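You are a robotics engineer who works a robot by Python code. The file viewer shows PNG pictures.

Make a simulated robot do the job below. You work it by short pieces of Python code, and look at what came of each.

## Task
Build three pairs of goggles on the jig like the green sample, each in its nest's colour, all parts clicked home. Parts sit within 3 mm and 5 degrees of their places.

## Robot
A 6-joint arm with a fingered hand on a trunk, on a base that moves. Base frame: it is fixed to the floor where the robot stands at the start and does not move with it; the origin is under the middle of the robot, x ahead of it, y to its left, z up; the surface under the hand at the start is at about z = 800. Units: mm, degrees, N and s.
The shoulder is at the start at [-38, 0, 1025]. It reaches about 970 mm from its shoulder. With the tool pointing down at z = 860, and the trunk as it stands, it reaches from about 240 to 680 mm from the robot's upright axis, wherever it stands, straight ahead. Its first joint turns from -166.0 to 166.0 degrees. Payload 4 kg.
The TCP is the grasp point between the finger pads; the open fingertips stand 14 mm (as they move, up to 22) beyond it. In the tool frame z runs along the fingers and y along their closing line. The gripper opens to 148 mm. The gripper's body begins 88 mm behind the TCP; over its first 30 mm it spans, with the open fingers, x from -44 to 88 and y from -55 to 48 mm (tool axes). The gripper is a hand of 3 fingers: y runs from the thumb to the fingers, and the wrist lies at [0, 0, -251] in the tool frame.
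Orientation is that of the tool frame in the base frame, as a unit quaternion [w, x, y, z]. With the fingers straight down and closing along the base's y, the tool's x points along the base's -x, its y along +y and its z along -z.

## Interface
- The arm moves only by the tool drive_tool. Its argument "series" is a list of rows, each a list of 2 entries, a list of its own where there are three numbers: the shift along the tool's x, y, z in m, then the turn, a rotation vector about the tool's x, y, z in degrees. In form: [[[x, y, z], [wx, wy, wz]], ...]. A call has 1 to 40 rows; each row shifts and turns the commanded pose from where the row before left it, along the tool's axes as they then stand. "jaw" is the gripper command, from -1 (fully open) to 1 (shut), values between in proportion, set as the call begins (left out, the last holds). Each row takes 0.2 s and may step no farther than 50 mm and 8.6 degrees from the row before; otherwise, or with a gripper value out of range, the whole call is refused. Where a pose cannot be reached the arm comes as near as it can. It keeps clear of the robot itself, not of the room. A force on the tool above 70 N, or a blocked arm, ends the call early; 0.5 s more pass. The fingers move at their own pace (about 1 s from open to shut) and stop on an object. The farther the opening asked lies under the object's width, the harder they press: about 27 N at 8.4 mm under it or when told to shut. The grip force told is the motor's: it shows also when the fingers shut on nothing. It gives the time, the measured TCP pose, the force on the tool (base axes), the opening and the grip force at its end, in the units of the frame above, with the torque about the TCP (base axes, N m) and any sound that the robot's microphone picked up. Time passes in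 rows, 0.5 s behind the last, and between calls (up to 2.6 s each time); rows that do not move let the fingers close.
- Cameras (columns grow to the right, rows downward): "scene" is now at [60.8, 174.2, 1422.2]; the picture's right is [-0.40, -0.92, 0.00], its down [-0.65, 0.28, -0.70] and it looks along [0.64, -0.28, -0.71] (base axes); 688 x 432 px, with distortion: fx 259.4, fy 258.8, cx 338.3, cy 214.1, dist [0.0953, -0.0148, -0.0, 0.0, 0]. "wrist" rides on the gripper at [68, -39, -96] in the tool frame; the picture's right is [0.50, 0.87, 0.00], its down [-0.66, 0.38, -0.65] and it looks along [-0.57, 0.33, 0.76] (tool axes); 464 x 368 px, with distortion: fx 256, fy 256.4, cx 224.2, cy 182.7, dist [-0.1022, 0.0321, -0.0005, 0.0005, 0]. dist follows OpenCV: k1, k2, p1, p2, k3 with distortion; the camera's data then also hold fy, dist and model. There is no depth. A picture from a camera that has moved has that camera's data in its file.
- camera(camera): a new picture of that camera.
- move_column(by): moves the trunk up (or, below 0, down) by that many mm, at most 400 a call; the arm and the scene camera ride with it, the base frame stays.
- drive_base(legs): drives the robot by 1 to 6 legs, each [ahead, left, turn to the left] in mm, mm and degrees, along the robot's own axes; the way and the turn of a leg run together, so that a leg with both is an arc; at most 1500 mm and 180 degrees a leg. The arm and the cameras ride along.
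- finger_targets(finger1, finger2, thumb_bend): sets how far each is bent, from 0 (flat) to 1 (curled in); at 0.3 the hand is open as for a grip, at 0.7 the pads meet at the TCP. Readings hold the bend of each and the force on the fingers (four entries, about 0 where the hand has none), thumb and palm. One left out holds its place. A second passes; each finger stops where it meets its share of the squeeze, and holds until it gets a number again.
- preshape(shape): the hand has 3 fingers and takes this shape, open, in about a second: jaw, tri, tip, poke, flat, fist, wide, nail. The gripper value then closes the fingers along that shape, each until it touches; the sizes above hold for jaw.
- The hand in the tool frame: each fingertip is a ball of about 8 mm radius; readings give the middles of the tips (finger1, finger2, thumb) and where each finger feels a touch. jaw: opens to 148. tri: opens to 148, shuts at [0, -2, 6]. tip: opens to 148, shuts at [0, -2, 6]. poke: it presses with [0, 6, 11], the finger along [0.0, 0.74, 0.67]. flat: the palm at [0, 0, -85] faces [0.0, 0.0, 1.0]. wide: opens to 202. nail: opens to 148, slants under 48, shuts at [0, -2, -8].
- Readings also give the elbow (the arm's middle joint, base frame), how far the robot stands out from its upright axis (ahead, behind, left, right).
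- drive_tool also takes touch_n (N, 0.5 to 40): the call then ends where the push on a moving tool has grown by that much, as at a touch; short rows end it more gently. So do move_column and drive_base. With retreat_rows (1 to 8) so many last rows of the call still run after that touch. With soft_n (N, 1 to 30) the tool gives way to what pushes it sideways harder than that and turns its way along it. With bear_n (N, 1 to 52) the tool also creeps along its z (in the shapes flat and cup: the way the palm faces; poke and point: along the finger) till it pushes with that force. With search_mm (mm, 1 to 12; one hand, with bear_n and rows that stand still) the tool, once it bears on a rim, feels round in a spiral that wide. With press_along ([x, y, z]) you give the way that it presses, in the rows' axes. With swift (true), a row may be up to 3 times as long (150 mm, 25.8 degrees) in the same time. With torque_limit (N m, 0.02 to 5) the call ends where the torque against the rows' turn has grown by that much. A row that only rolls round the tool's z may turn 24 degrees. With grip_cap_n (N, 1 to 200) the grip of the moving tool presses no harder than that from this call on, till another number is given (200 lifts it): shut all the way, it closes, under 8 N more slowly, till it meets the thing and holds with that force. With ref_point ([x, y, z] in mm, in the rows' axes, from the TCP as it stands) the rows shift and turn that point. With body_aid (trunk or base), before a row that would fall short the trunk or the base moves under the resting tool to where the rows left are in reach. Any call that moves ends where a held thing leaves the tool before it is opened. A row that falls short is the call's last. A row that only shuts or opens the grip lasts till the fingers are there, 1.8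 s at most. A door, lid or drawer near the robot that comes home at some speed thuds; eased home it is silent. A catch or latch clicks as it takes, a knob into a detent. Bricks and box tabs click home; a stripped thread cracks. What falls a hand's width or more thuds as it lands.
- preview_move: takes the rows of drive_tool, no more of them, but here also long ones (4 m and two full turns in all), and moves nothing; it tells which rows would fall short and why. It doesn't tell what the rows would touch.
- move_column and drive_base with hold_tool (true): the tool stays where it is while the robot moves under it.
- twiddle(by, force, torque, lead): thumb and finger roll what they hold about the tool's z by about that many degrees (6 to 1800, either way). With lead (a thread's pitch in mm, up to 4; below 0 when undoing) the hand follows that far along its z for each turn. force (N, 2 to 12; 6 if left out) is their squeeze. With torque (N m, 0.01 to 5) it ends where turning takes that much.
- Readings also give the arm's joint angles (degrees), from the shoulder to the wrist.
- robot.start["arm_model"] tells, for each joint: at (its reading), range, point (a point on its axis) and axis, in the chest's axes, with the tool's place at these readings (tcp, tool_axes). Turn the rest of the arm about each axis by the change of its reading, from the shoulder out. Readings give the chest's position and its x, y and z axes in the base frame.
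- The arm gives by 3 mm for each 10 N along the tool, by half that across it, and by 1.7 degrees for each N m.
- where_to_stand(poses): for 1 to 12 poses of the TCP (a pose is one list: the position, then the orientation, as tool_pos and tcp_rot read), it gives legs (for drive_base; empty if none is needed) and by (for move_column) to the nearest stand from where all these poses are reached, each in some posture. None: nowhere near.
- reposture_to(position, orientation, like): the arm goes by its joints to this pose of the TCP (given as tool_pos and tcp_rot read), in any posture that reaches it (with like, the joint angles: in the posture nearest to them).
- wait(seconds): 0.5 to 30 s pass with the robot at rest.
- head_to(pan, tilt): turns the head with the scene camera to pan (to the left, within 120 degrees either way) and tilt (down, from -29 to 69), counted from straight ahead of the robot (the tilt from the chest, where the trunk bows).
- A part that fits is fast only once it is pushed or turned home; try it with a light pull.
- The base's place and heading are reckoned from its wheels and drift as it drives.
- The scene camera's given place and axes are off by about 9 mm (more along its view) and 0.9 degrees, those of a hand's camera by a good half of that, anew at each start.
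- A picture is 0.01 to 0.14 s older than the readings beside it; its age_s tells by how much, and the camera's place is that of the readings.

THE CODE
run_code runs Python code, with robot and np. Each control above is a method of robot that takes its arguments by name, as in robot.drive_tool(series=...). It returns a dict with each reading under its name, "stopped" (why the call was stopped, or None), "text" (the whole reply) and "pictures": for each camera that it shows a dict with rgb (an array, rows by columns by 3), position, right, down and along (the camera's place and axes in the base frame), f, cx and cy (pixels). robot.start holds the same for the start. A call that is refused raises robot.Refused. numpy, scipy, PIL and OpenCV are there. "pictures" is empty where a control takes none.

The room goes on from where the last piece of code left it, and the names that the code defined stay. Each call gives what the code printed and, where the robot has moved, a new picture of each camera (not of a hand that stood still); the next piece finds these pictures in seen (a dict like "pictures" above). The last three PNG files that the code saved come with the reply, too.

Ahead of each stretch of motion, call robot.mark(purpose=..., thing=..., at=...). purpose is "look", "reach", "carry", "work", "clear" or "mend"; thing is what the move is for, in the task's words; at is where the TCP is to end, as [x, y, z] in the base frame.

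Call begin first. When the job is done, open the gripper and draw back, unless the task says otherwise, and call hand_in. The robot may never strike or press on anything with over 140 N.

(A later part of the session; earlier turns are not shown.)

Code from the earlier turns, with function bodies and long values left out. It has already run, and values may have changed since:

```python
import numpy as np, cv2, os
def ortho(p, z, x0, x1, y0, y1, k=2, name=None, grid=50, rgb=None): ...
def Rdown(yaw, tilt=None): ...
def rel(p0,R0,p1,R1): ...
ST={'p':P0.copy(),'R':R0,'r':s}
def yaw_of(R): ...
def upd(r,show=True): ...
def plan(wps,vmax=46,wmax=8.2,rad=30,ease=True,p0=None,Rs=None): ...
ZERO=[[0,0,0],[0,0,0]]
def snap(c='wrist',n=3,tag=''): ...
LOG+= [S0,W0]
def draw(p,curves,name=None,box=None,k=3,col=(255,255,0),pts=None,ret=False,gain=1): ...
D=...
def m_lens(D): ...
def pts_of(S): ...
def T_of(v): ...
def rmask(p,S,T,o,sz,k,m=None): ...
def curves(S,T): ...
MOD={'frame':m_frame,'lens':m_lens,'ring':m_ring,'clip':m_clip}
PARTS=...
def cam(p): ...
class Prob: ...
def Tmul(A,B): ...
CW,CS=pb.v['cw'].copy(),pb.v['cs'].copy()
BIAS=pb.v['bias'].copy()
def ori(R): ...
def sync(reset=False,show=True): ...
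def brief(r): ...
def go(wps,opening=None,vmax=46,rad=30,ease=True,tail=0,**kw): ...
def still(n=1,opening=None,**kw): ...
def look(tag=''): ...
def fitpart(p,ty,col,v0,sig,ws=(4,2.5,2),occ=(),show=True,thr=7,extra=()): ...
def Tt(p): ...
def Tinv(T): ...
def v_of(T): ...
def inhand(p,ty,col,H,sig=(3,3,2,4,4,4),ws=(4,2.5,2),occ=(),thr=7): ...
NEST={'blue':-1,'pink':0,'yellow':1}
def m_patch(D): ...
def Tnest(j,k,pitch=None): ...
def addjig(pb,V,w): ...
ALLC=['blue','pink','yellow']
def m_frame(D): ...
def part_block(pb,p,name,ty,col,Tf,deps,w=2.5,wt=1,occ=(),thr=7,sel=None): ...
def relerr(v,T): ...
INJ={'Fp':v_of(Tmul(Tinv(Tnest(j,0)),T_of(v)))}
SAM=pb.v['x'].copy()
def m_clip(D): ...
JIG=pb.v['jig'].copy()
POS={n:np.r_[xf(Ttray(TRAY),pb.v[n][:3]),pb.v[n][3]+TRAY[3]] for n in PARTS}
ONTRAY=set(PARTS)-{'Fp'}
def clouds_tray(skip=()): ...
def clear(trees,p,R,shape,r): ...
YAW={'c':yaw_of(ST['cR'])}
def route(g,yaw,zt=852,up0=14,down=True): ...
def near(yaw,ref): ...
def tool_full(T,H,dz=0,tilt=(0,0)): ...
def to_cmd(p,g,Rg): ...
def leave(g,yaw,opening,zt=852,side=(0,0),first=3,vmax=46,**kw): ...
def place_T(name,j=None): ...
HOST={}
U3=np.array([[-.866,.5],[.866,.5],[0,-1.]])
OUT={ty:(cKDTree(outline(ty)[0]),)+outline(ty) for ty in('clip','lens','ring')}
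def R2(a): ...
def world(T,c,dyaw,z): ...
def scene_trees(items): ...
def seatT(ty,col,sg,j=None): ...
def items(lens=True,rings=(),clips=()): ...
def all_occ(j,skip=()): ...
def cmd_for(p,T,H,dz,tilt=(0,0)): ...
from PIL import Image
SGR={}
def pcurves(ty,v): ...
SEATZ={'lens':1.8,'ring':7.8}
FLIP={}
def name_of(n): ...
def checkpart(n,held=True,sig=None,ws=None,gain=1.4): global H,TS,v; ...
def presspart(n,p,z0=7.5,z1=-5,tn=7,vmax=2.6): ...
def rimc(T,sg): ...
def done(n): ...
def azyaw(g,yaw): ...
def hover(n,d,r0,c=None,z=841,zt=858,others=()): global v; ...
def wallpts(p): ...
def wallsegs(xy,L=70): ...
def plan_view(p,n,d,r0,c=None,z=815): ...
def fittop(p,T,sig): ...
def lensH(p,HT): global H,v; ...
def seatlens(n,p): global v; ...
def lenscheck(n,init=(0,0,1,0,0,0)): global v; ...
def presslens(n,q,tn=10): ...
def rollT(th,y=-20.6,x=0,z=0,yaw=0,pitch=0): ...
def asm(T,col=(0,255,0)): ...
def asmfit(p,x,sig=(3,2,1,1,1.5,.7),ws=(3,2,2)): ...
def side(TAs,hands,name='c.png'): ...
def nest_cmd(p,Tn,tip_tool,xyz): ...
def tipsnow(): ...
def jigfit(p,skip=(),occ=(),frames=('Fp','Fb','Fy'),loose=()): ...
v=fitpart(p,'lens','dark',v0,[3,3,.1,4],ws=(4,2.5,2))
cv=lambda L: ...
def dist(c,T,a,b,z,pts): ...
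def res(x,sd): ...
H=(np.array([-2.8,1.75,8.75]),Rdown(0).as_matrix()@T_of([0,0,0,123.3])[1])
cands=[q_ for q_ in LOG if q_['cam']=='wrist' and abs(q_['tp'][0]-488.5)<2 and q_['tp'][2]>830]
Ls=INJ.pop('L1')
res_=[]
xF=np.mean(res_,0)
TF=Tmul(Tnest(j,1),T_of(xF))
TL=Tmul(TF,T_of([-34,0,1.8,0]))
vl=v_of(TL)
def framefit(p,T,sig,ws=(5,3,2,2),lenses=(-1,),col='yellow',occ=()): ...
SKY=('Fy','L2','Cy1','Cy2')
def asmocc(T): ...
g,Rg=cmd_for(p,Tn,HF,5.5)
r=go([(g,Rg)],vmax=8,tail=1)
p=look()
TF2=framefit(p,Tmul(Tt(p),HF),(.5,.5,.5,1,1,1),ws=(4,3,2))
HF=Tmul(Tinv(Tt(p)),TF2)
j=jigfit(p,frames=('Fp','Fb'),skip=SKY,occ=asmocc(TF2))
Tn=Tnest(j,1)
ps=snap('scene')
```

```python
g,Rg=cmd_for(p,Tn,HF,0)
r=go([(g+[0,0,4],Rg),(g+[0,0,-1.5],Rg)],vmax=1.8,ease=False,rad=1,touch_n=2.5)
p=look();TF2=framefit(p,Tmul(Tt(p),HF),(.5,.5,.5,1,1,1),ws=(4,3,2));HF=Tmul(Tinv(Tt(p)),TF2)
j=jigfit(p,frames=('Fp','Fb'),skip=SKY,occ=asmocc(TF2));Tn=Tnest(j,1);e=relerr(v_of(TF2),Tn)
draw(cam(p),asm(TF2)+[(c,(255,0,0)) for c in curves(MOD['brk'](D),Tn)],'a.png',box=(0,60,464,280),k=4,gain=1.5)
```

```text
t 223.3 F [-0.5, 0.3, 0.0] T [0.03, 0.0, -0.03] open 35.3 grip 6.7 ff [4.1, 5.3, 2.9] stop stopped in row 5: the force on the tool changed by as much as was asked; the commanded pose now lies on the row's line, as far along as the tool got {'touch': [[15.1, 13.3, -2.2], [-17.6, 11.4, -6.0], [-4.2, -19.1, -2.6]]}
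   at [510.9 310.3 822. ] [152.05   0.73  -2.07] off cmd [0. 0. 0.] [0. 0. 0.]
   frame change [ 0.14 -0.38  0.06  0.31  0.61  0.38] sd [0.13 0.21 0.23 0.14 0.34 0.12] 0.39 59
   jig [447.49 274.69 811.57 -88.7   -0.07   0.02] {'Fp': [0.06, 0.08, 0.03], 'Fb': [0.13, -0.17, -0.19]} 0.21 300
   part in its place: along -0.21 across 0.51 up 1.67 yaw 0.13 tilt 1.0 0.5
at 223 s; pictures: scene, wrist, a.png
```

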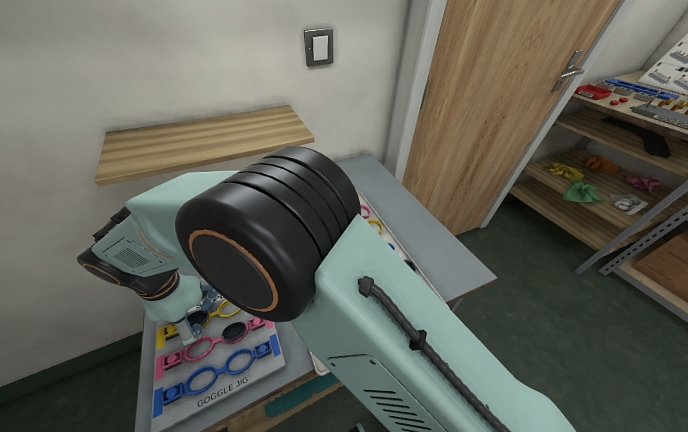

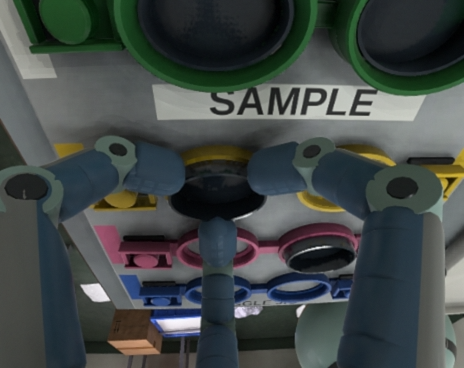

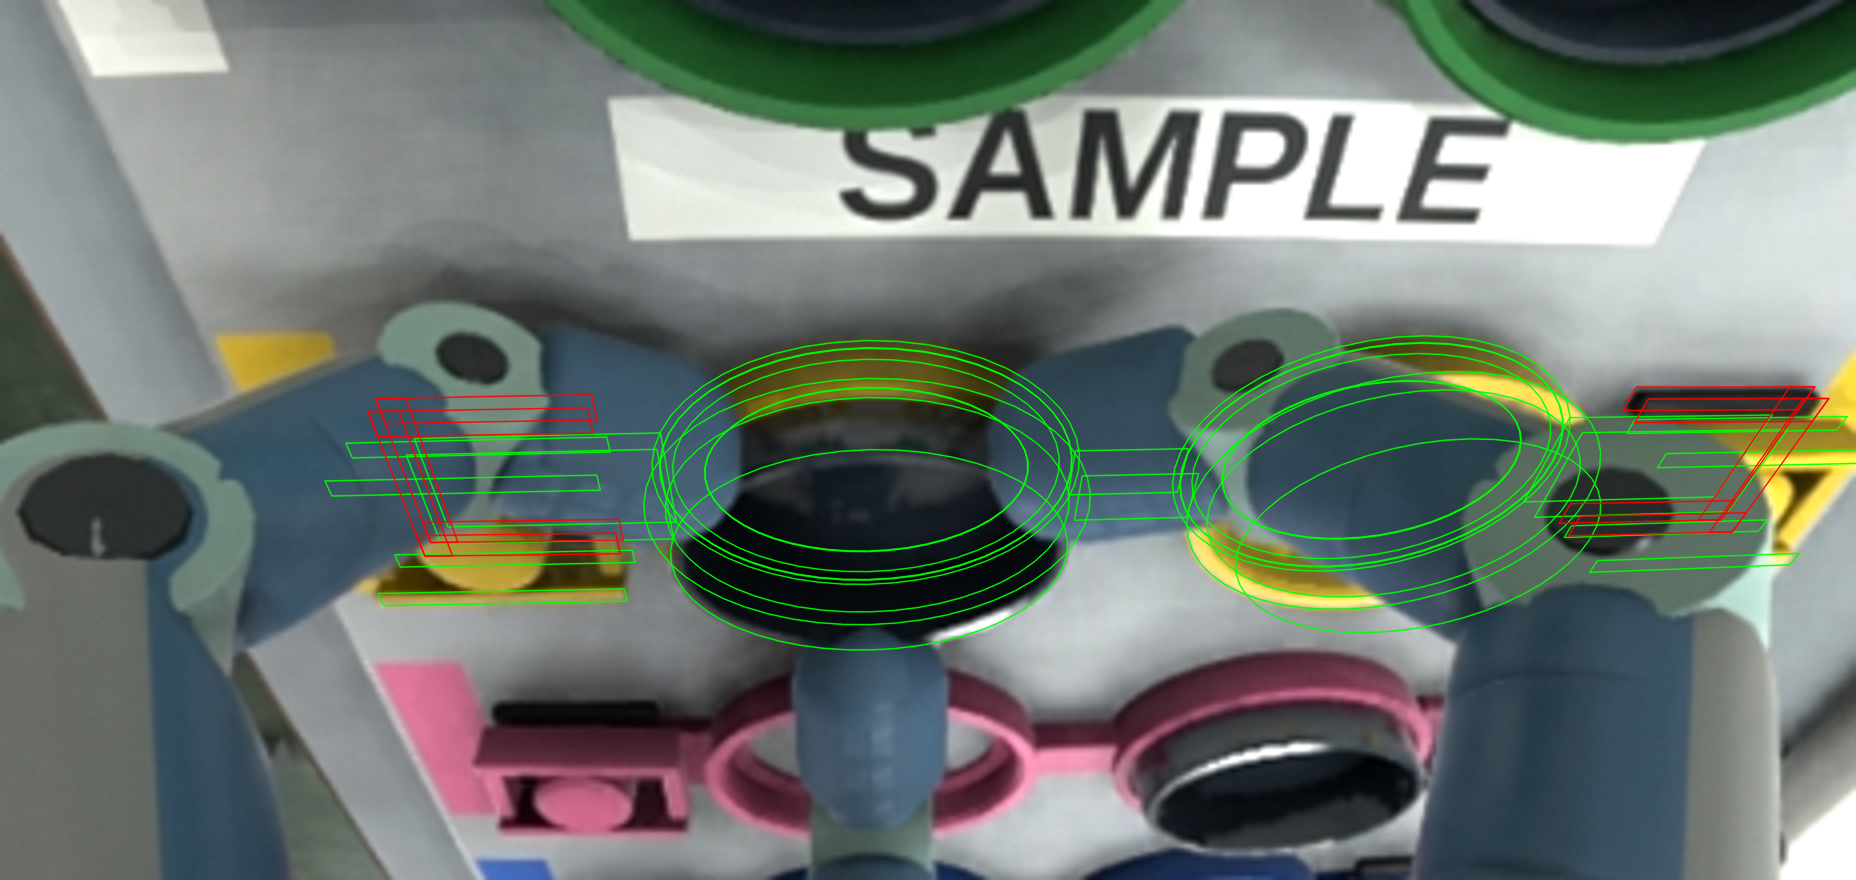

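```python
r=go([(ST['c']+[0,0,-1],ST['cR'])],vmax=1.5,ease=False)
robot.mark(purpose='clear',thing='yellow frame',at=[511,310,840])
r=still(1,opening=44,grip_cap_n=200)
INJ['Fy'][[0,1,3]]=0
r=go([(ST['c']+[0,0,12],ST['cR']),(ST['c']+[-6,-22,30],Rdown(yaw_of(ST['cR'])+8))],vmax=20,rad=8);YAW['c']+=8
p=look();j=jigfit(p,frames=('Fp','Fb'),skip=());Tn=Tnest(j,1)
TF2=framefit(p,Tn,(1,1,2,1,2,2),ws=(4,3,2));e=relerr(v_of(TF2),Tn)
TFp=framefit(p,Tnest(j,0),(1,1,2,1,2,2),ws=(4,3,2),lenses=(1,),col='pink');relerr(v_of(TFp),Tnest(j,0))
draw(cam(p),asm(TF2)+[(c,(255,0,0)) for c in curves(MOD['brk'](D),Tn)],'a.png',box=(0,20,464,240),k=4,gain=1.5)
```

```text
t 224.0 F [-0.1, 1.4, 2.3] T [0.04, 0.0, 0.02] open 35.2 grip 7.9 ff [3.7, 4.9, 3.4] stop None {'touch': [[14.8, 13.5, -2.2], [-17.7, 9.4, -5.8], [-3.2, -20.0, -2.7]]}
   at [509.9 309.9 822.7] [151.94   0.87  -2.14] off cmd [-1.  -0.4  1.7] [-0.11  0.14 -0.07]
t 225.1 F [0.3, -1.6, 1.4] T [0.02, -0.02, 0.01] open 42.6 grip 0.1 ff [0.0, 0.0, 1.1] stop None {'mean force': [0.03, -0.05, 1.6], 'touch': [None, None, [-5.1, -23.3, -1.0]]}
   at [511.5 308.9 822.9] [151.86   0.78  -2.11] off cmd [ 0.6 -1.4  1.9] [-0.19  0.05 -0.04]
t 226.5 F [-0.1, -1.3, 1.0] T [0.03, -0.05, -0.02] open 43.5 grip 0.0 ff [0.0, 0.1, 0.0] stop None 
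   at [504.1 287.4 852.5] [160.16  -0.18   0.01] off cmd [-0.8 -0.9  1.6] [ 0.11 -0.18  0.01]
   jig [446.44 274.22 812.43 -88.8   -0.09   0.01] {'Fp': [0.21, -0.22, 0.07], 'Fb': [0.23, -0.58, -0.11]} 0.18 452
   frame change [ 0.29 -0.64  0.63  0.33  2.18 -1.18] sd [0.09 0.23 0.45 0.16 0.51 0.31] 0.21 83
   part in its place: along 0.48 across -0.08 up 1.34 yaw 0.29 tilt 2.2 -1.2
   frame change [ 0.24 -0.57 -0.13  0.05 -0.37 -0.01] sd [0.1  0.29 0.27 0.26 0.25 0.22] 0.21 180
   part in its place: along 0.25 across -0.60 up -0.13 yaw 0.05 tilt -0.4 -0.0
at 226 s; pictures: scene, wrist, a.png
```

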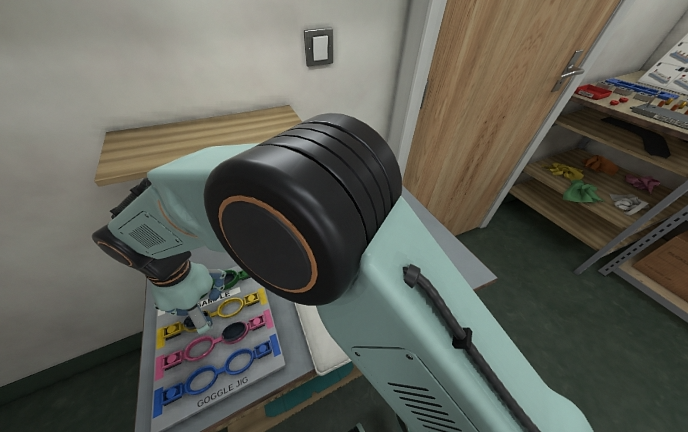

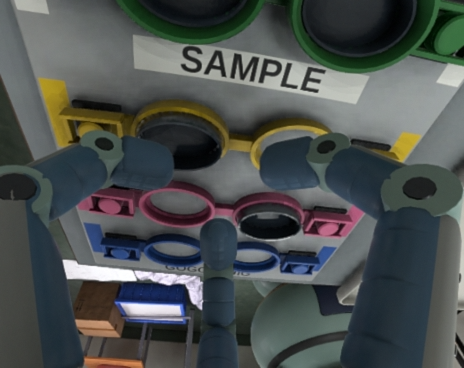

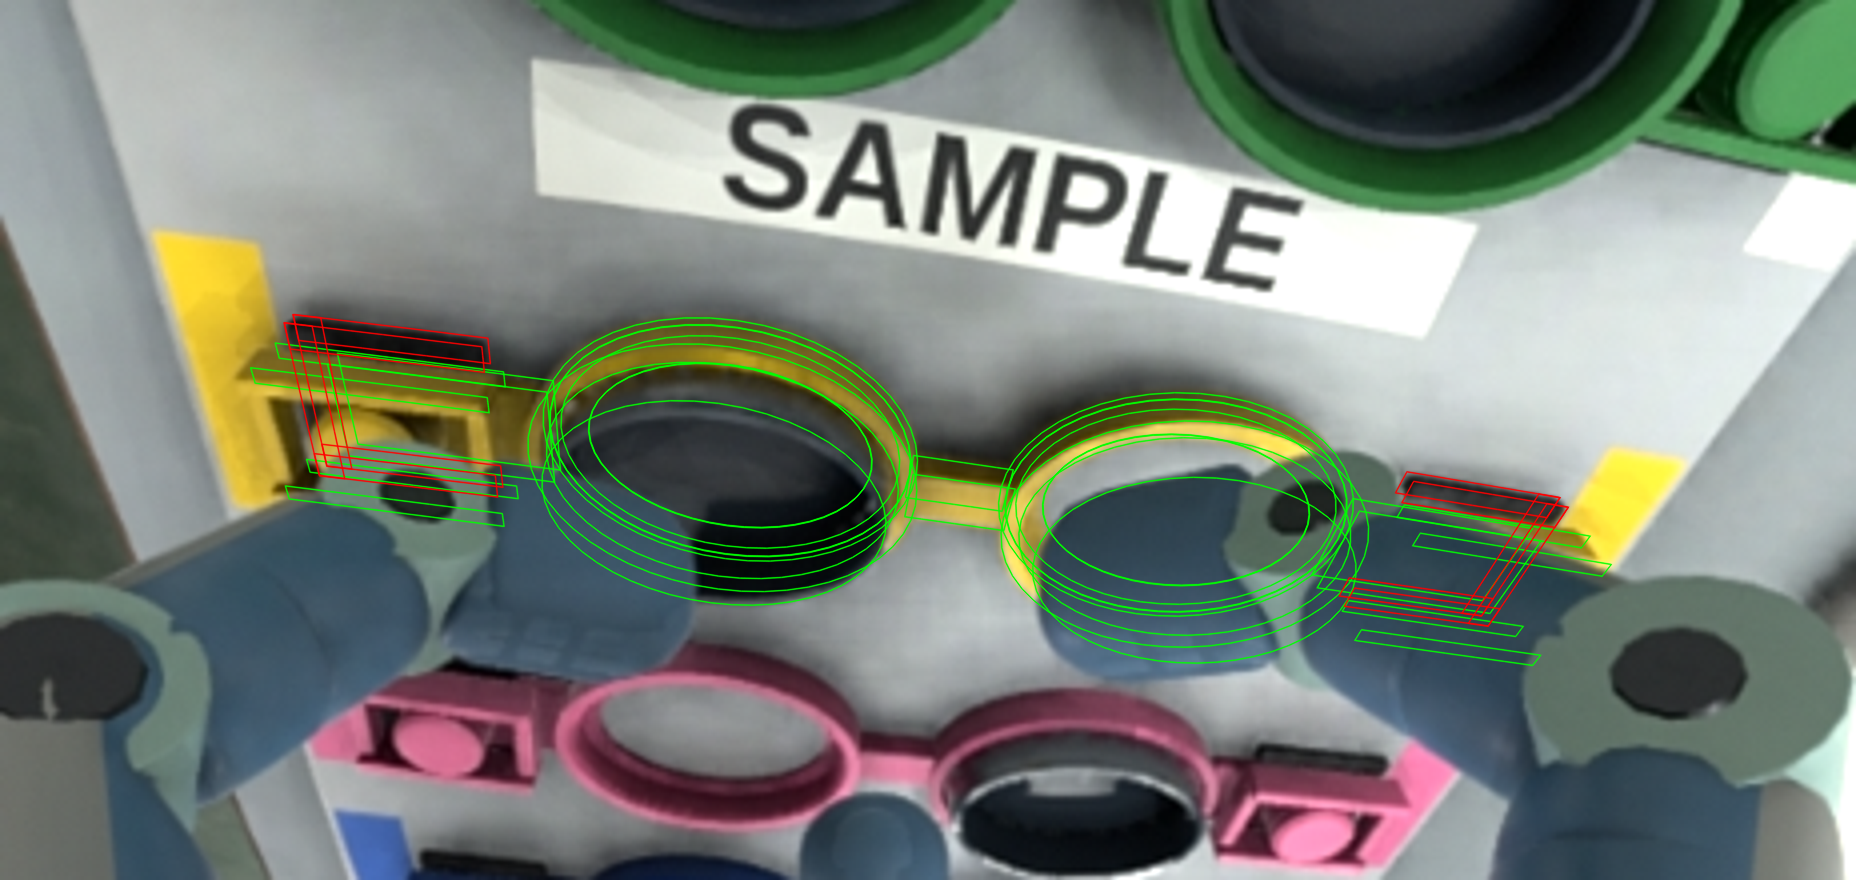

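```python
def pregrasp2(n,d,shape,z,skip=(),maxoff=4,devs=(0,),rmax=31):
    ty=PARTS[n][0];tr=clouds_tray([n]+list(skip));T=T_of(POS[n]);best=None;tree,P,rho=OUT[ty];c0,r0=SGR[ty,d]
    for dev in devs:
      for ox in np.arange(-maxoff,maxoff+.1,1):
        for oy in np.arange(-maxoff,maxoff+.1,1):
            if np.hypot(ox,oy)>maxoff+.1: continue
            c=c0+[ox,oy];U=U3@R2(d+dev).T
            for r in np.arange(r0+.5,rmax+.1,1.):
                gap=(tree.query(c+r*U)[0]-rho).min()+.7
                if gap<.8: continue
                g,R=world(T,c,d+dev,804+z);tips=g+R.apply(np.c_[U3*r,np.zeros(3)])
                if tips[:,0].max()>760 or tips[:,1].min()<-218 or tips[:,1].max()>100: continue
                cl=clear(tr,g,R,shape,r)[0]
                sc=min(gap,cl[0]+1,3.5)-.08*np.hypot(ox,oy)-.03*abs(dev)-.01*r
                if best is None or sc>best[0]: best=(sc,round(float(gap),1),cl,c.round(1).tolist(),round(float(r),1),dev,round(yaw_of(R)))
    return best
for n in['L3','L4','L5','L6']:
    for d in(0,60,120,180,-60,-120):
        for z in(8.7,):
            b=pregrasp2(n,d,'nail',z)
            if b and b[0]>-1: print(n,d,z,b[1:])
tr=scene_trees(items(True,(),[(c,s_) for c in NEST for s_ in(-1,1)]))
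for col,sg in[('pink',-1),('yellow',1),('blue',1),('blue',-1)]:
    t2={k:t for k,t in tr.items() if k not in('l%s%d'%(col[0],sg),)}
    for d in(0,60):
        g,R=world(seatT('lens',col,sg),SGR['lens',d][0],d,812.1+1.8+8.7);print(col,sg,d,clear(t2,g,R,'nail',25.5)[:3],clear(t2,g,R,'nail',29.5)[:2])
```

```text
L3 0 8.7 (2.6, (1.4, 'wall', 1), [-0.0, 0.7], 31.0, 0, 25)
L3 60 8.7 (2.8, (1.9, 'wall', 1), [-3.0, -3.7], 31.0, 0, 85)
L3 120 8.7 (2.6, (1.4, 'wall', 2), [-0.0, 0.7], 31.0, 0, 145)
L3 180 8.7 (2.8, (1.9, 'wall', 2), [-3.0, -3.7], 31.0, 0, -155)
L3 -60 8.7 (2.8, (1.9, 'wall', 0), [-3.0, -3.7], 31.0, 0, -35)
L3 -120 8.7 (2.6, (1.4, 'wall', 0), [0.0, 0.7], 31.0, 0, -95)
L4 0 8.7 (1.3, (-0.5, 'wall', 1), [-0.0, -1.3], 31.0, 0, -70)
L4 60 8.7 (1.3, (-1.1, 'wall', 1), [-3.0, -4.7], 30.0, 0, -10)
L4 120 8.7 (1.3, (-0.5, 'wall', 2), [-0.0, -1.3], 31.0, 0, 50)
L4 180 8.7 (1.3, (-1.1, 'wall', 2), [-3.0, -4.7], 30.0, 0, 110)
L4 -60 8.7 (1.3, (-1.1, 'wall', 0), [-3.0, -4.7], 30.0, 0, -130)
L4 -120 8.7 (1.3, (-0.5, 'wall', 0), [0.0, -1.3], 31.0, 0, 170)
L5 0 8.7 (1.2, (0.4, 'wall', 0), [-0.0, 2.7], 28.0, 0, -96)
L5 120 8.7 (1.2, (0.4, 'wall', 1), [-0.0, 2.7], 28.0, 0, 24)
L5 -120 8.7 (1.2, (0.4, 'wall', 2), [0.0, 2.7], 28.0, 0, 144)
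pink -1 0 [(0.1, 'lb-1', 2), (1.9, 'Fp', 2), (3.2, 'cp-1', 0)] [(-1.0, 'lb-1', 2), (2.4, 'cp-1', 0)]
pink -1 60 [(0.4, 'ly-1', 1), (2.0, 'Fp', 1), (3.2, 'cp-1', 0)] [(-0.9, 'ly-1', 1), (2.4, 'cp-1', 0)]
yellow 1 0 [(0.4, 'lp1', 2), (1.9, 'Fy', 2), (3.1, 'cy1', 1)] [(-0.9, 'lp1', 2), (2.4, 'cy1', 1)]
yellow 1 60 [(0.6, 'sample', 1), (2.0, 'Fy', 1), (3.1, 'cy1', 2)] [(-2.4, 'sample', 1), (2.4, 'cy1', 2)]
blue 1 0 [(1.9, 'Fb', 2), (3.1, 'cb1', 1), (10.9, 'lb-1', 0)] [(2.4, 'cb1', 1), (3.3, 'Fb', 0)]
blue 1 60 [(0.2, 'lp1', 1), (2.0, 'Fb', 1), (3.1, 'cb1', 2)] [(-1.0, 'lp1', 1), (2.4, 'cb1', 2)]
blue -1 0 [(1.9, 'Fb', 2), (3.2, 'cb-1', 0), (10.9, 'lb1', 1)] [(2.4, 'cb-1', 0), (3.3, 'Fb', 0)]
blue -1 60 [(0.1, 'lp-1', 1), (2.0, 'Fb', 1), (3.2, 'cb-1', 0)] [(-1.1, 'lp-1', 1), (2.4, 'cb-1', 0)]
at 226 s; pictures: none, as the robot has not moved
```

```python
D['la'],D['lb'],D['lh']=23.71,16.82,13.19
def hover(n,d,r0,c=None,z=831,zt=848,first=4):
    global v
    ty,col=PARTS[n][:2];c=SGR[ty,d][0] if c is None else np.array(c,float)
    g,Rg=world(T_of(POS[n]),c,d,z);y=azyaw(g,yaw_of(Rg));print('   yaw',round(YAW['c']),'->',round(y))
    robot.mark(purpose='reach',thing=name_of(n),at=[g[0],g[1],812])
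    r=leave(g,y,2*(r0-8),zt=zt,first=first)
    p=look();v=fitpart(p,ty,col,POS[n],[4,4,.7,4],ws=(8,5,3,2));POS[n]=v
    draw(cam(p),pcurves(ty,v),'a.png',box=(90,40,350,270),k=4,col=(0,255,0),gain=1.2);print('   tips',r['fingertips'])
    return p
def plan_view(p,n,d,r0,c=None,z=815,shape='nail',hz=8.7):
    ty=PARTS[n][0];c=SGR[ty,d][0] if c is None else np.array(c,float);g,R=world(T_of(v),c,d,804+hz)
    k=6;x0,x1,y0,y1=v[0]-70,v[0]+70,v[1]-70,v[1]+70;im=ortho(cam(p),z+v[2]-803.6,x0,x1,y0,y1,k=k,grid=0,rgb=np.clip(p['rgb']*1.2,0,255))
    px=lambda q:(int((y1-q[1])*k),int((x1-q[0])*k))
    for q in wallsegs(v[:2]): cv2.circle(im,px(q),1,(255,255,0),-1)
    for u in([.866,.5],[-.866,.5],[0,-1]): cv2.circle(im,px(g+R.apply([u[0]*r0,u[1]*r0,0])),int(8*k),(255,0,0),1)
    for cc in pcurves(ty,v): cv2.polylines(im,[np.array([px(q) for q in cc])],False,(0,255,0),1)
    Image.fromarray(im).save('b.png');print('   clearance',clear(clouds_tray([n]),g,R,shape,r0))
ST['c'][2]-=0
g,Rg=world(T_of(POS['L3']),[-1.5,-3.2],180,831);y=azyaw(g,yaw_of(Rg));robot.mark(purpose='reach',thing='lens',at=[g[0],g[1],812])
w=route(g,y,852,0)[2:];r=go(w,vmax=46,rad=25)
p=look();v=fitpart(p,'lens','dark',POS['L3'],[4,4,.7,4],ws=(8,5,3,2));POS['L3']=v
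draw(cam(p),pcurves('lens',v),'a.png',box=(90,40,350,270),k=4,col=(0,255,0),gain=1.2)
plan_view(p,'L3',180,29.7,[-1.5,-3.2])
```

```text
t 228.4 F [-0.5, 1.4, 0.1] T [-0.02, 0.01, 0.03] open 43.6 grip 0.0 ff [0.1, 0.1, 0.0] stop None 
   at [601.5  60.6 831.9] [-155.07   -0.32   -0.31] off cmd [-0.7 -0.9  0.9] [ 0.26 -0.32 -0.31]
   fit lens [601.92  64.65 803.62  26.51] sd [0.31 0.39 0.47 0.9 ] rms 0.11 n 32
   clearance [(2.1, 'wall', 2), (28.4, 'P1', 0), (38.2, 'B1', 2)]
at 228 s; pictures: scene, wrist, a.png, b.png
```

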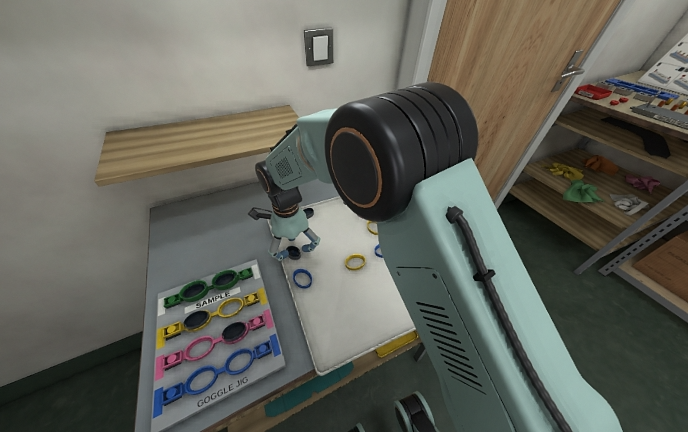

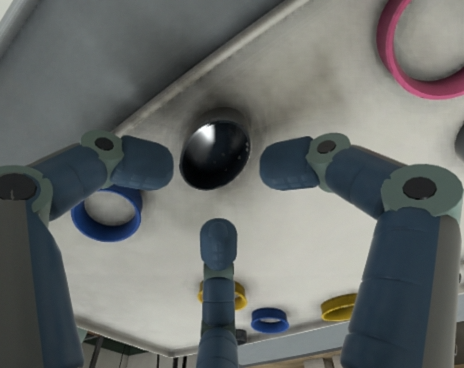

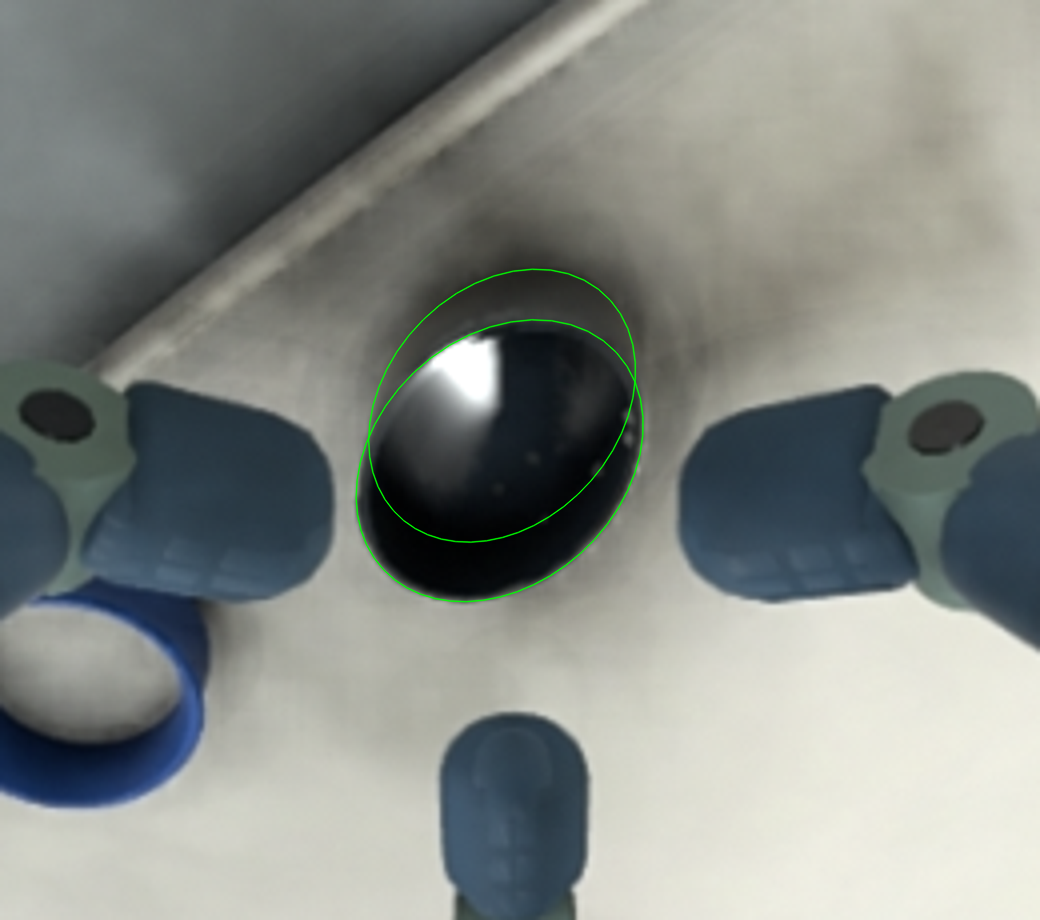

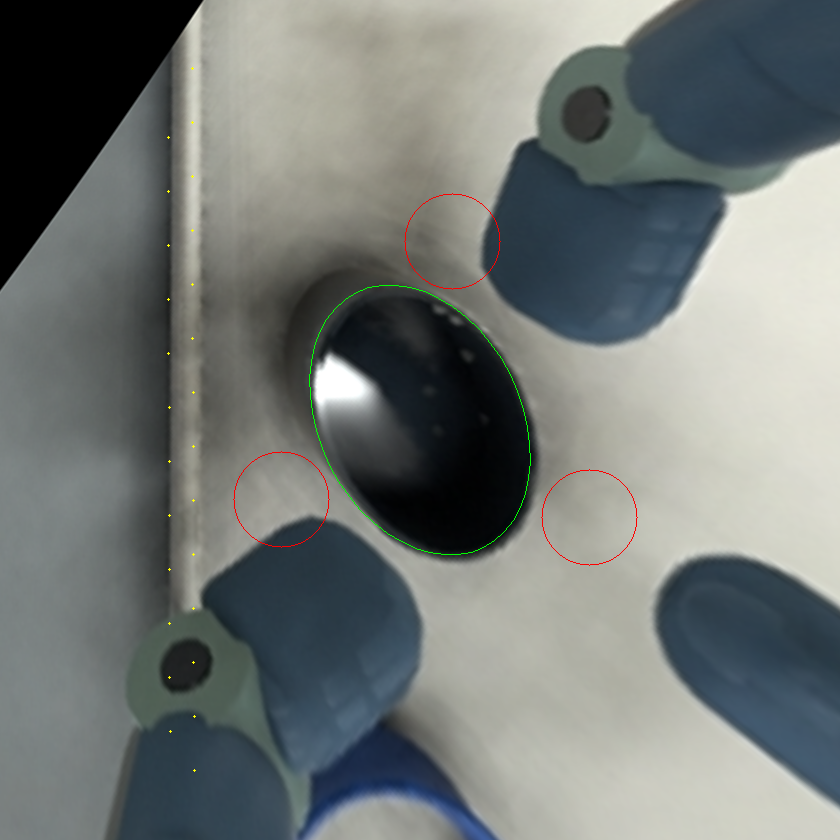

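```python
def ngrasp(n,d,p,c=None,hz=8.7,cap=6,z0=None):
    global H,v,PG
    ty,col=PARTS[n][:2];c=SGR[ty,d][0] if c is None else np.array(c,float)
    g,Rg=to_cmd(p,*world(T_of(v),c,d,v[2]+hz));c0=ST['c'].copy();q0=p['q'].copy();vh=v.copy()
    r=go([(g+[0,0,z0 or 15.5-hz+1],Rg),(g,Rg)],vmax=7,rad=2)
    if r['stopped'] or max(r['finger forces'])>2.5: print('contact on the way down');return False
    p=look();vv=vh+np.r_[p['q']-(q0+g-c0),0]   # the same lens in this picture's own coordinates
    v=fitpart(p,ty,col,vv,[1.5,1.5,.3,2]);H=Tmul(Tinv(Tt(p)),T_of(v));print('   before',H[0].round(1))
    r=still(2,opening=0,grip_cap_n=cap)
    p=look();PG=p;H,v=inhand(p,ty,col,Tmul(Tinv(Tt(p)),T_of(v)) if False else H,(2,2,.15,4,.3,.3),ws=(6,4,2.5,2))
    draw(cam(p),pcurves(ty,v),'c.png',(140,110,300,250),6,(0,255,0),gain=1.4);print('   tips',r['fingertips'])
    return r['finger_force']>2 and min(r['finger forces'][:2]+r['finger forces'][4:5])>.8 and abs(r['opening']-2*(SGR[ty,d][1]-10))<6
print(ST['r']['finger forces'])
ok=ngrasp('L3',180,p,[-1.2,-3]);print(ok,ST['r']['finger forces'])
```

```text
[0.1, 0.1, 0.0, 0.0, 0.0, 0.1]
t 229.7 F [0.5, -0.5, 0.4] T [-0.03, 0.01, 0.01] open 43.6 grip 0.0 ff [0.0, 0.0, 0.0] stop None 
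   at [602.   60.9 811.7] [-153.68   -0.33   -0.56] off cmd [-0.9 -1.4  0.3] [ 0.07 -0.33 -0.56]
   fit lens [601.83  64.12 802.86  27.02] sd [0.2  0.26 0.25 0.68] rms 0.14 n 32
   before [ 1.4 -3.   8.8]
t 230.9 F [-0.1, 0.0, 0.7] T [-0.03, 0.0, 0.0] open 34.5 grip 4.3 ff [3.6, 3.2, 3.4] stop None {'mean force': [0.36, -0.05, 0.41], 'touch': [[19.7, 7.1, -2.4], [-18.2, 7.0, -1.1], [1.3, -20.3, -4.0]]}
   at [602.   60.9 811.9] [-153.68   -0.29   -0.54] off cmd [-0.9 -1.4  0.5] [ 0.07 -0.29 -0.54]
   fit lens [602.01  64.09 803.11  27.85   0.04  -0.05] sd [0.15 0.19 0.15 0.81 0.29 0.29] rms 0.09 n 18
   in hand [ 1.5  -2.96  8.81] angles [-178.47    0.38   -0.56]
   tips [[23.2, 13.2, -8.1], [-20.2, 11.4, -7.4], [-0.5, -26.1, -8.8]]
True [3.6, 3.2, 0.0, 0.0, 3.4, 0.1]
at 231 s; pictures: scene, wrist, c.png
```

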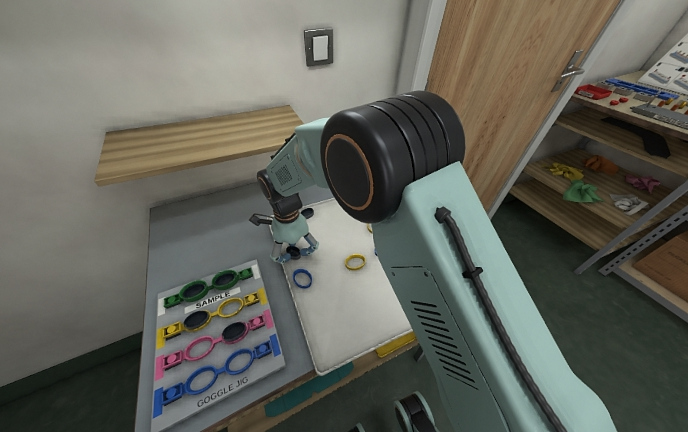

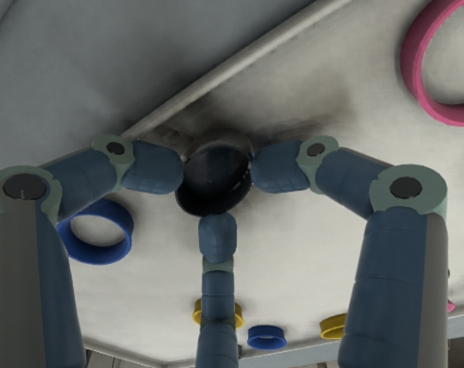

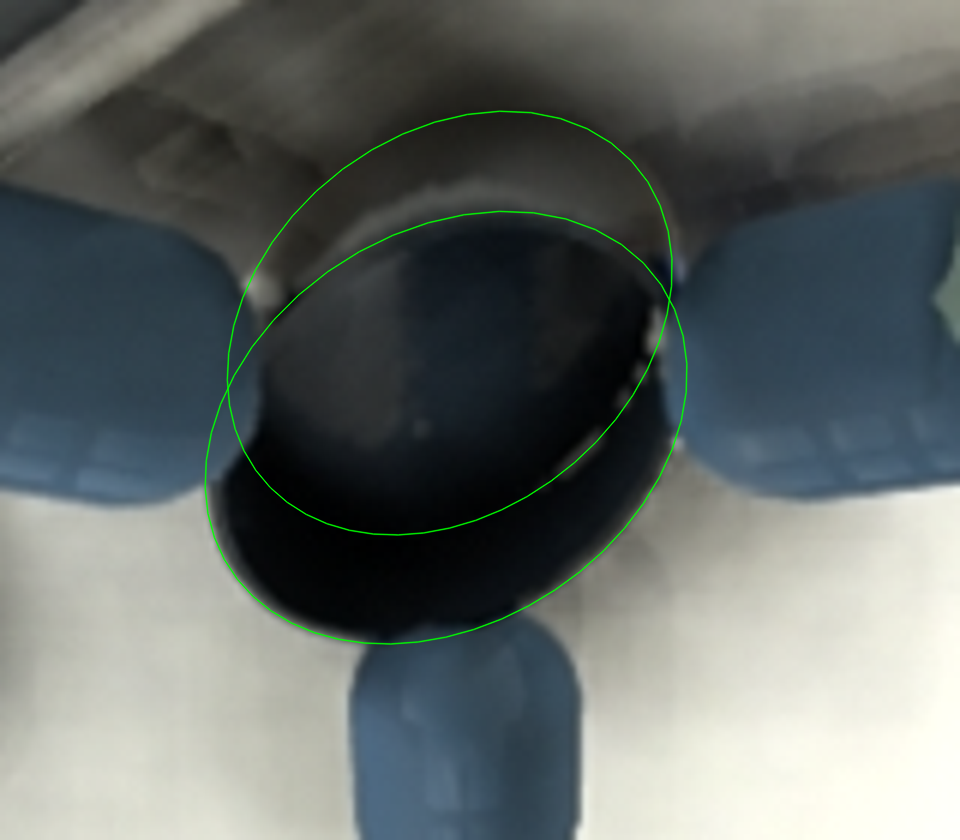

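```python
HT=H
def carrylens(n,f,sg,ref=None,dz=10.5,zt=850):
    ty=PARTS[n][0];HOST[n]=(f,sg);ONTRAY.discard(n);opts=[]
    for fl in(0,180):
        g,Rg=tool_full(Tmul(place_T(f),T_of([sg*34,0,SEATZ[ty],fl])),H,dz);az=np.degrees(np.arctan2(g[1]+49,g[0]-90))
        y=near(yaw_of(Rg),az-90);opts.append((abs(y-(YAW['c'] if ref is None else ref))+1000*(abs(y-az+90)>167),fl,g,Rg,y))
    _,fl,g,Rg,y=min(opts,key=lambda o:o[0]);FLIP[n]=fl;print('   yaw',round(YAW['c']),'->',round(y))
    robot.mark(purpose='carry',thing=name_of(n),at=list(g-[0,0,dz]))
    c=ST['c']+[0,0,10];pre=[rel(ST['c'],ST['cR'],ST['c']+[0,0,3],ST['cR']),rel(ST['c']+[0,0,3],ST['cR'],c,ST['cR'])]
    ST['c']=c;w=route(g,y,zt,16);w[-1]=(g+[0,0,6],Rg);w.append((g,Rg))
    r=robot.drive_tool(series=pre+plan(w,vmax=44,rad=22,p0=c,Rs=ST['cR'])+[ZERO]);upd(r,False);brief(r);ST['c'],ST['cR']=np.array(g,float),Rg;sync(bool(r['stopped']))
    return r
def lensfix(p,HT):
    "shift in the hand since the grip picture, from the lens's far rim"
    a,_=fittop(PG,Tmul(Tt(PG),HT),(1,1,.02,1.5,.02,.02));Ha=Tmul(Tinv(Tt(PG)),T_of(a))
    b,k=fittop(p,Tmul(Tt(p),Ha),(1,1,.02,1.5,.02,.02));Hb=Tmul(Tinv(Tt(p)),T_of(b));dH=Tmul(Tinv(Ha),Hb);print('   shift in hand',v_of(dH).round(2)[[0,1,3]],'n',k)
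    return Tmul(HT,dH)
r=carrylens('L3','Fy',1)
p=look();H=lensfix(p,HT);TH_=Tmul(Tt(p),H);oc=[(m_lens(D),TH_)]
j=jigfit(p,frames=('Fp','Fb'),occ=oc);Tn=Tnest(j,1)
TF2=framefit(p,Tmul(Tn,T_of([.4,0,1.2,.3,2,-1.2])),(1,1,2,1,2,2),ws=(4,3,2),occ=oc);e=relerr(v_of(TF2),Tn)
draw(cam(p),asm(TF2,(255,255,0))+[(c,(0,255,0)) for c in curves(m_lens(D),TH_)],'a.png',box=(60,0,400,300),k=4,gain=1.5)
```

```text
yaw -155 -> -90
t 234.1 F [-0.2, -0.7, -0.1] T [-0.03, 0.02, 0.04] open 33.6 grip 4.2 ff [3.4, 2.5, 3.2] stop None {'touch': [[20.1, 7.3, -1.8], [-18.0, 6.5, -1.0], [0.8, -20.2, -3.9]]}
   at [511.1 239.6 834.2] [-90.2    0.04  -0.65] off cmd [ 1.4 -0.7  0.9] [ 0.13 -0.35 -0.1 ]
   shift in hand [1.34 0.1  0.22] n 16
   jig [446.32 274.29 812.49 -88.07  -0.16   0.13] {'Fp': [0.26, 1.39, 0.04], 'Fb': [-0.03, -1.74, -0.49]} 0.41 69
   frame change [ 1.05  2.35  0.57 -1.39  2.98  1.29] sd [0.07 0.08 0.16 0.07 0.44 0.1 ] 0.55 100
   part in its place: along 1.21 across 2.09 up 1.11 yaw -1.02 tilt 5.0 0.1
at 234 s; pictures: scene, wrist, a.png
```

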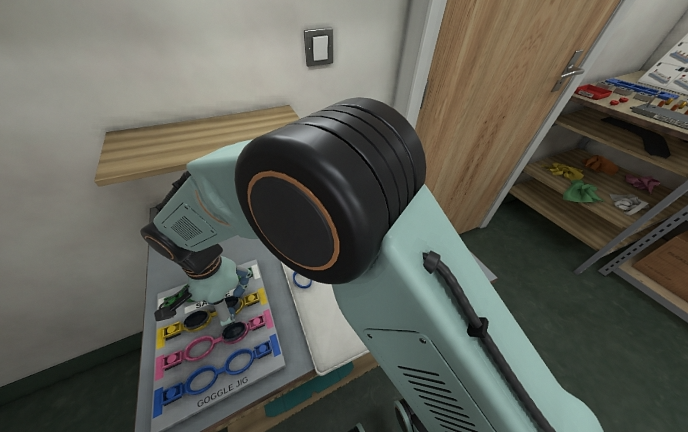

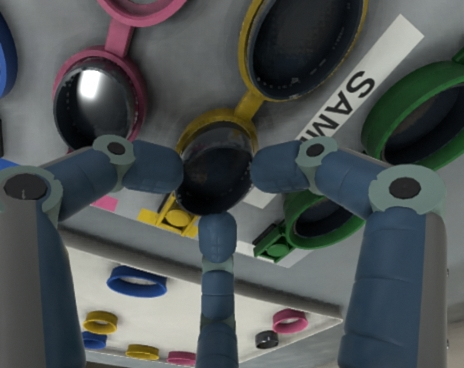

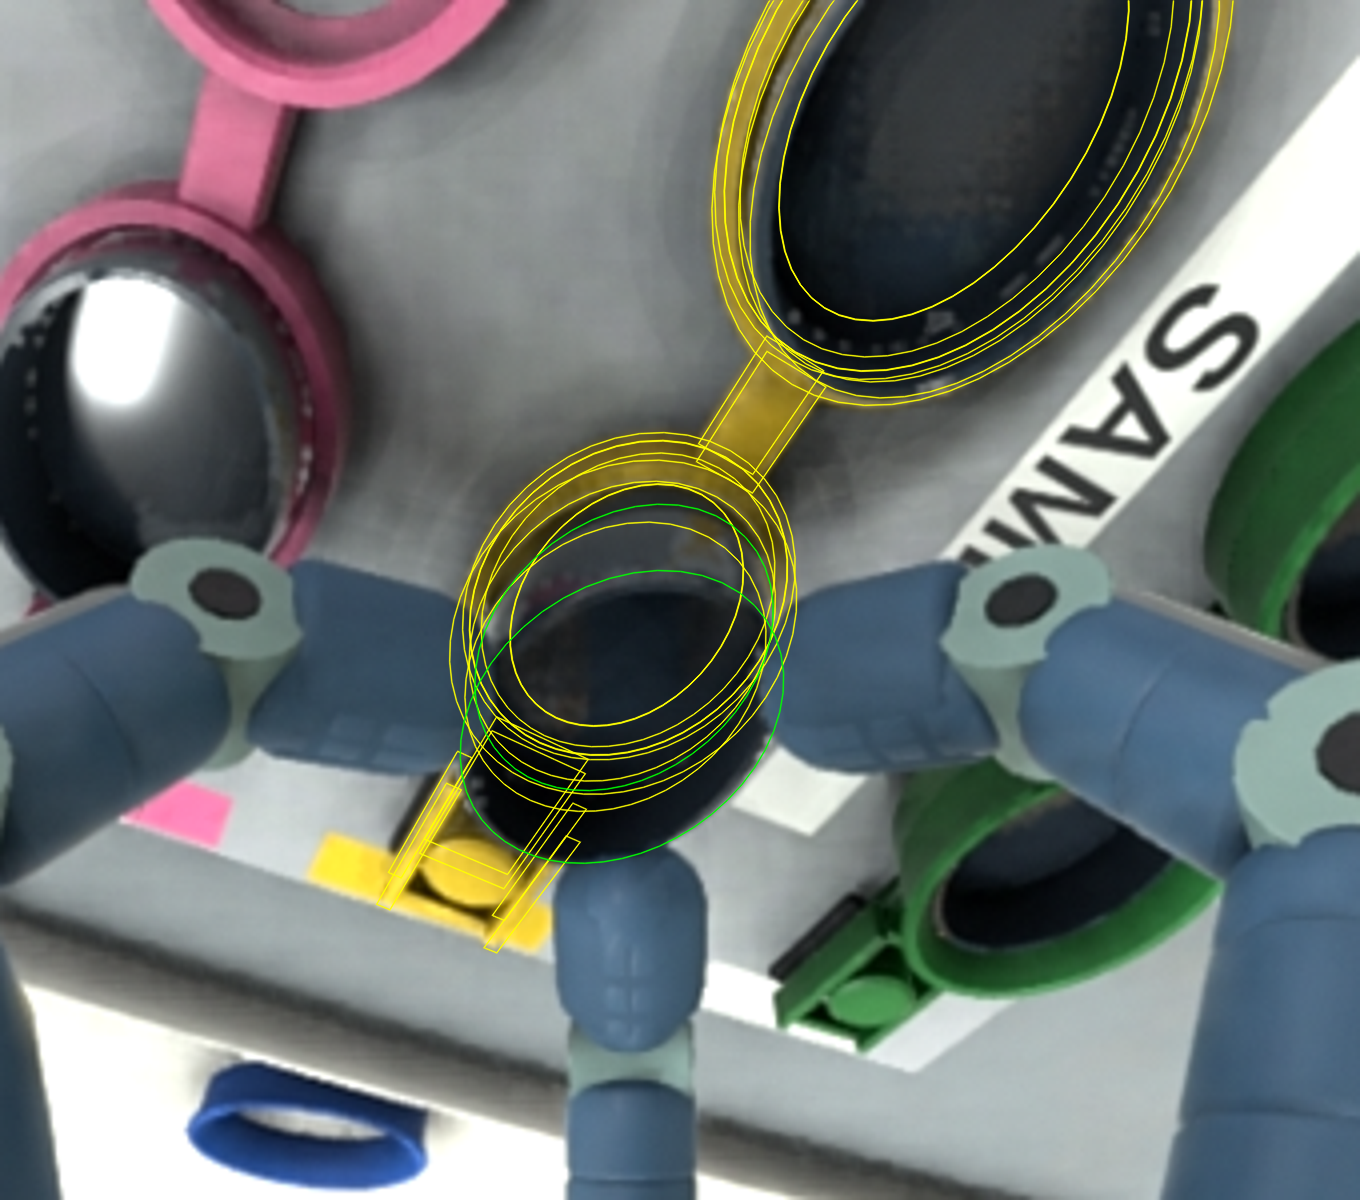

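```python
c=cam(p);Hh,W=368,464
ims=[]
for oc_ in (all_occ(j,['Fp','Fb','Fy']),):
    mo=None
    for So,To in oc_: mo=rmask(c,So,To,np.zeros(2),(W*2,Hh*2),2,mo)
    im=np.array(Image.fromarray(np.clip(p['rgb'],0,255).astype(np.uint8)).resize((W*2,Hh*2)));im[mo>0]=im[mo>0]//2+np.array([120,0,0],np.uint8);h2=np.kron(p['hand'],np.ones((2,2)))>0;im[h2]=im[h2]//2+np.array([0,120,0],np.uint8)
Image.fromarray(im).save('a.png')
```

```text
at 234 s; pictures: a.png
```

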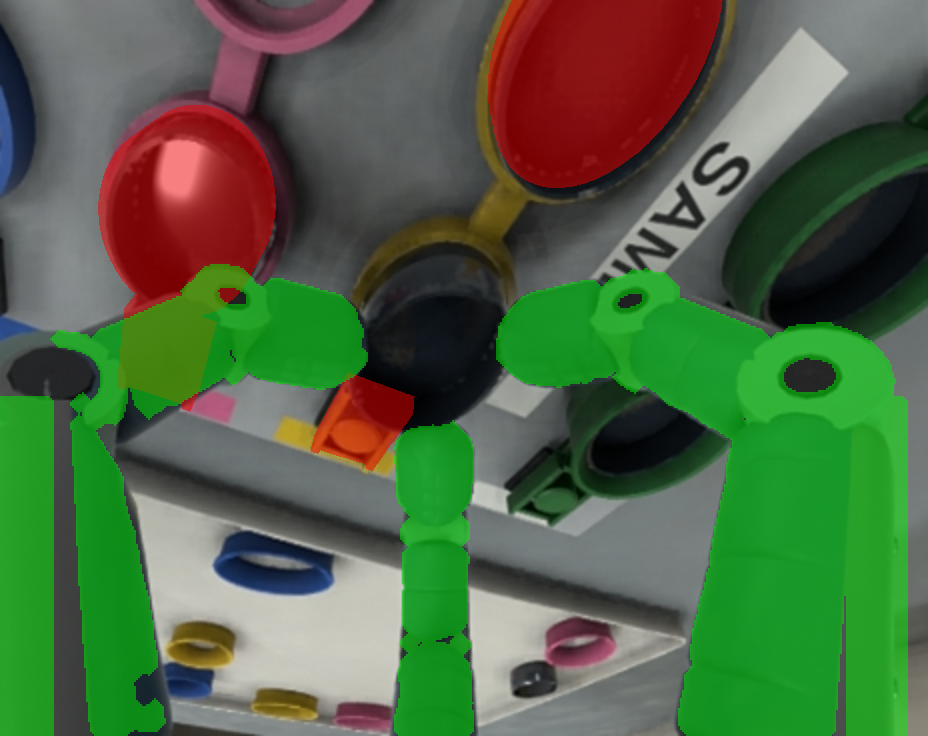

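```python
def jigfit2(p,occ=(),frames=('Fp','Fb'),sample=True,show=True):
    pb=Prob();pb.add('cw',CW,1e-6);pb.add('bias',BIAS,1e-6);pb.add('jig',np.r_[JIG[:4],0,0],[2,2,1.2,.25,.12,.12])
    for n in frames: pb.add(n,INJ[n][[0,1,3]],[.3,.3,.12])
    def TF(v,n): return Tmul(Tnest(v['jig'],NEST[PARTS[n][1]]),T_of([v[n][0],v[n][1],0.2,v[n][2]]))
    for w in(5,4,2.5,2):
        jj=pb.v['jig'];pb.bl=[];p['occ']=list(occ)+all_occ(jj);addjig(pb,[(p,ALLC,ALLC)],w)
        for n in frames: part_block(pb,p,n,'frame',PARTS[n][1],lambda v,n=n:TF(v,n),['jig',n],w=w,occ=list(occ)+all_occ(jj,list(frames))+[(m_patch(D),Tnest(jj,NEST[PARTS[n][1]]))])
        if sample:
            Ts=Tmul(T_of(jj),T_of(SAM));part_block(pb,p,'s','goggle','green',lambda v:Tmul(T_of(v['jig']),T_of(SAM)),['jig'],w=w,wt=.5,occ=list(occ)+[(m_clip(D),Tmul(Ts,T_of([s_*80.8,0,4.4,0]))) for s_ in(-1,1)])
        pb.solve(2,c=max(.5,w/3.5))
    if show: print('   jig',pb.v['jig'].round(2),{n:pb.v[n].round(2).tolist() for n in frames},round(pb.rms,2),pb.n)
    jigfit2.TF={n:TF(pb.v,n) for n in frames};return pb.v['jig'].copy()
INJ['Fp'][[0,1,3]]=[.1,-.1,0];INJ['Fb'][[0,1,3]]=[.2,-.4,-.12]
j=jigfit2(p,occ=oc,frames=('Fp',));Tn=Tnest(j,1)
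TF2=framefit(p,Tmul(Tn,T_of([.4,0,1.2,.3,2,-1.2])),(1,1,1,.5,2,1),ws=(4,3,2),occ=oc);e=relerr(v_of(TF2),Tn)
TS=Tmul(TF2,T_of([34,0,1.6,FLIP['L3']]));relerr(v_of(TH_),TS)
cs=curves(MOD['goggle'](D),Tmul(T_of(j),T_of(SAM)))+curves(m_frame(D),jigfit2.TF['Fp'])+curves(MOD['brk'](D),Tn)
draw(cam(p),asm(TF2,(255,255,0))+[(c,(0,255,0)) for c in curves(m_lens(D),TH_)]+[(c,(255,0,0)) for c in cs],'a.png',box=(30,0,464,300),k=4,gain=1.5)
draw(cam(p),[],'b.png',box=(130,90,290,250),k=6,gain=1.9)
```

```text
   jig [447.91 273.74 811.18 -88.87  -0.23   0.05] {'Fp': [0.34, -0.37, 0.01]} 0.24 108
   frame change [-0.29  0.41  1.86 -0.63  3.06  1.32] sd [0.08 0.09 0.17 0.07 0.44 0.1 ] 0.54 98
   part in its place: along -0.15 across 0.55 up 2.30 yaw -0.27 tilt 5.1 0.1
   part in its place: along 1.30 across -0.37 up 10.66 yaw 0.71 tilt 5.2 0.2
at 234 s; pictures: a.png, b.png
```

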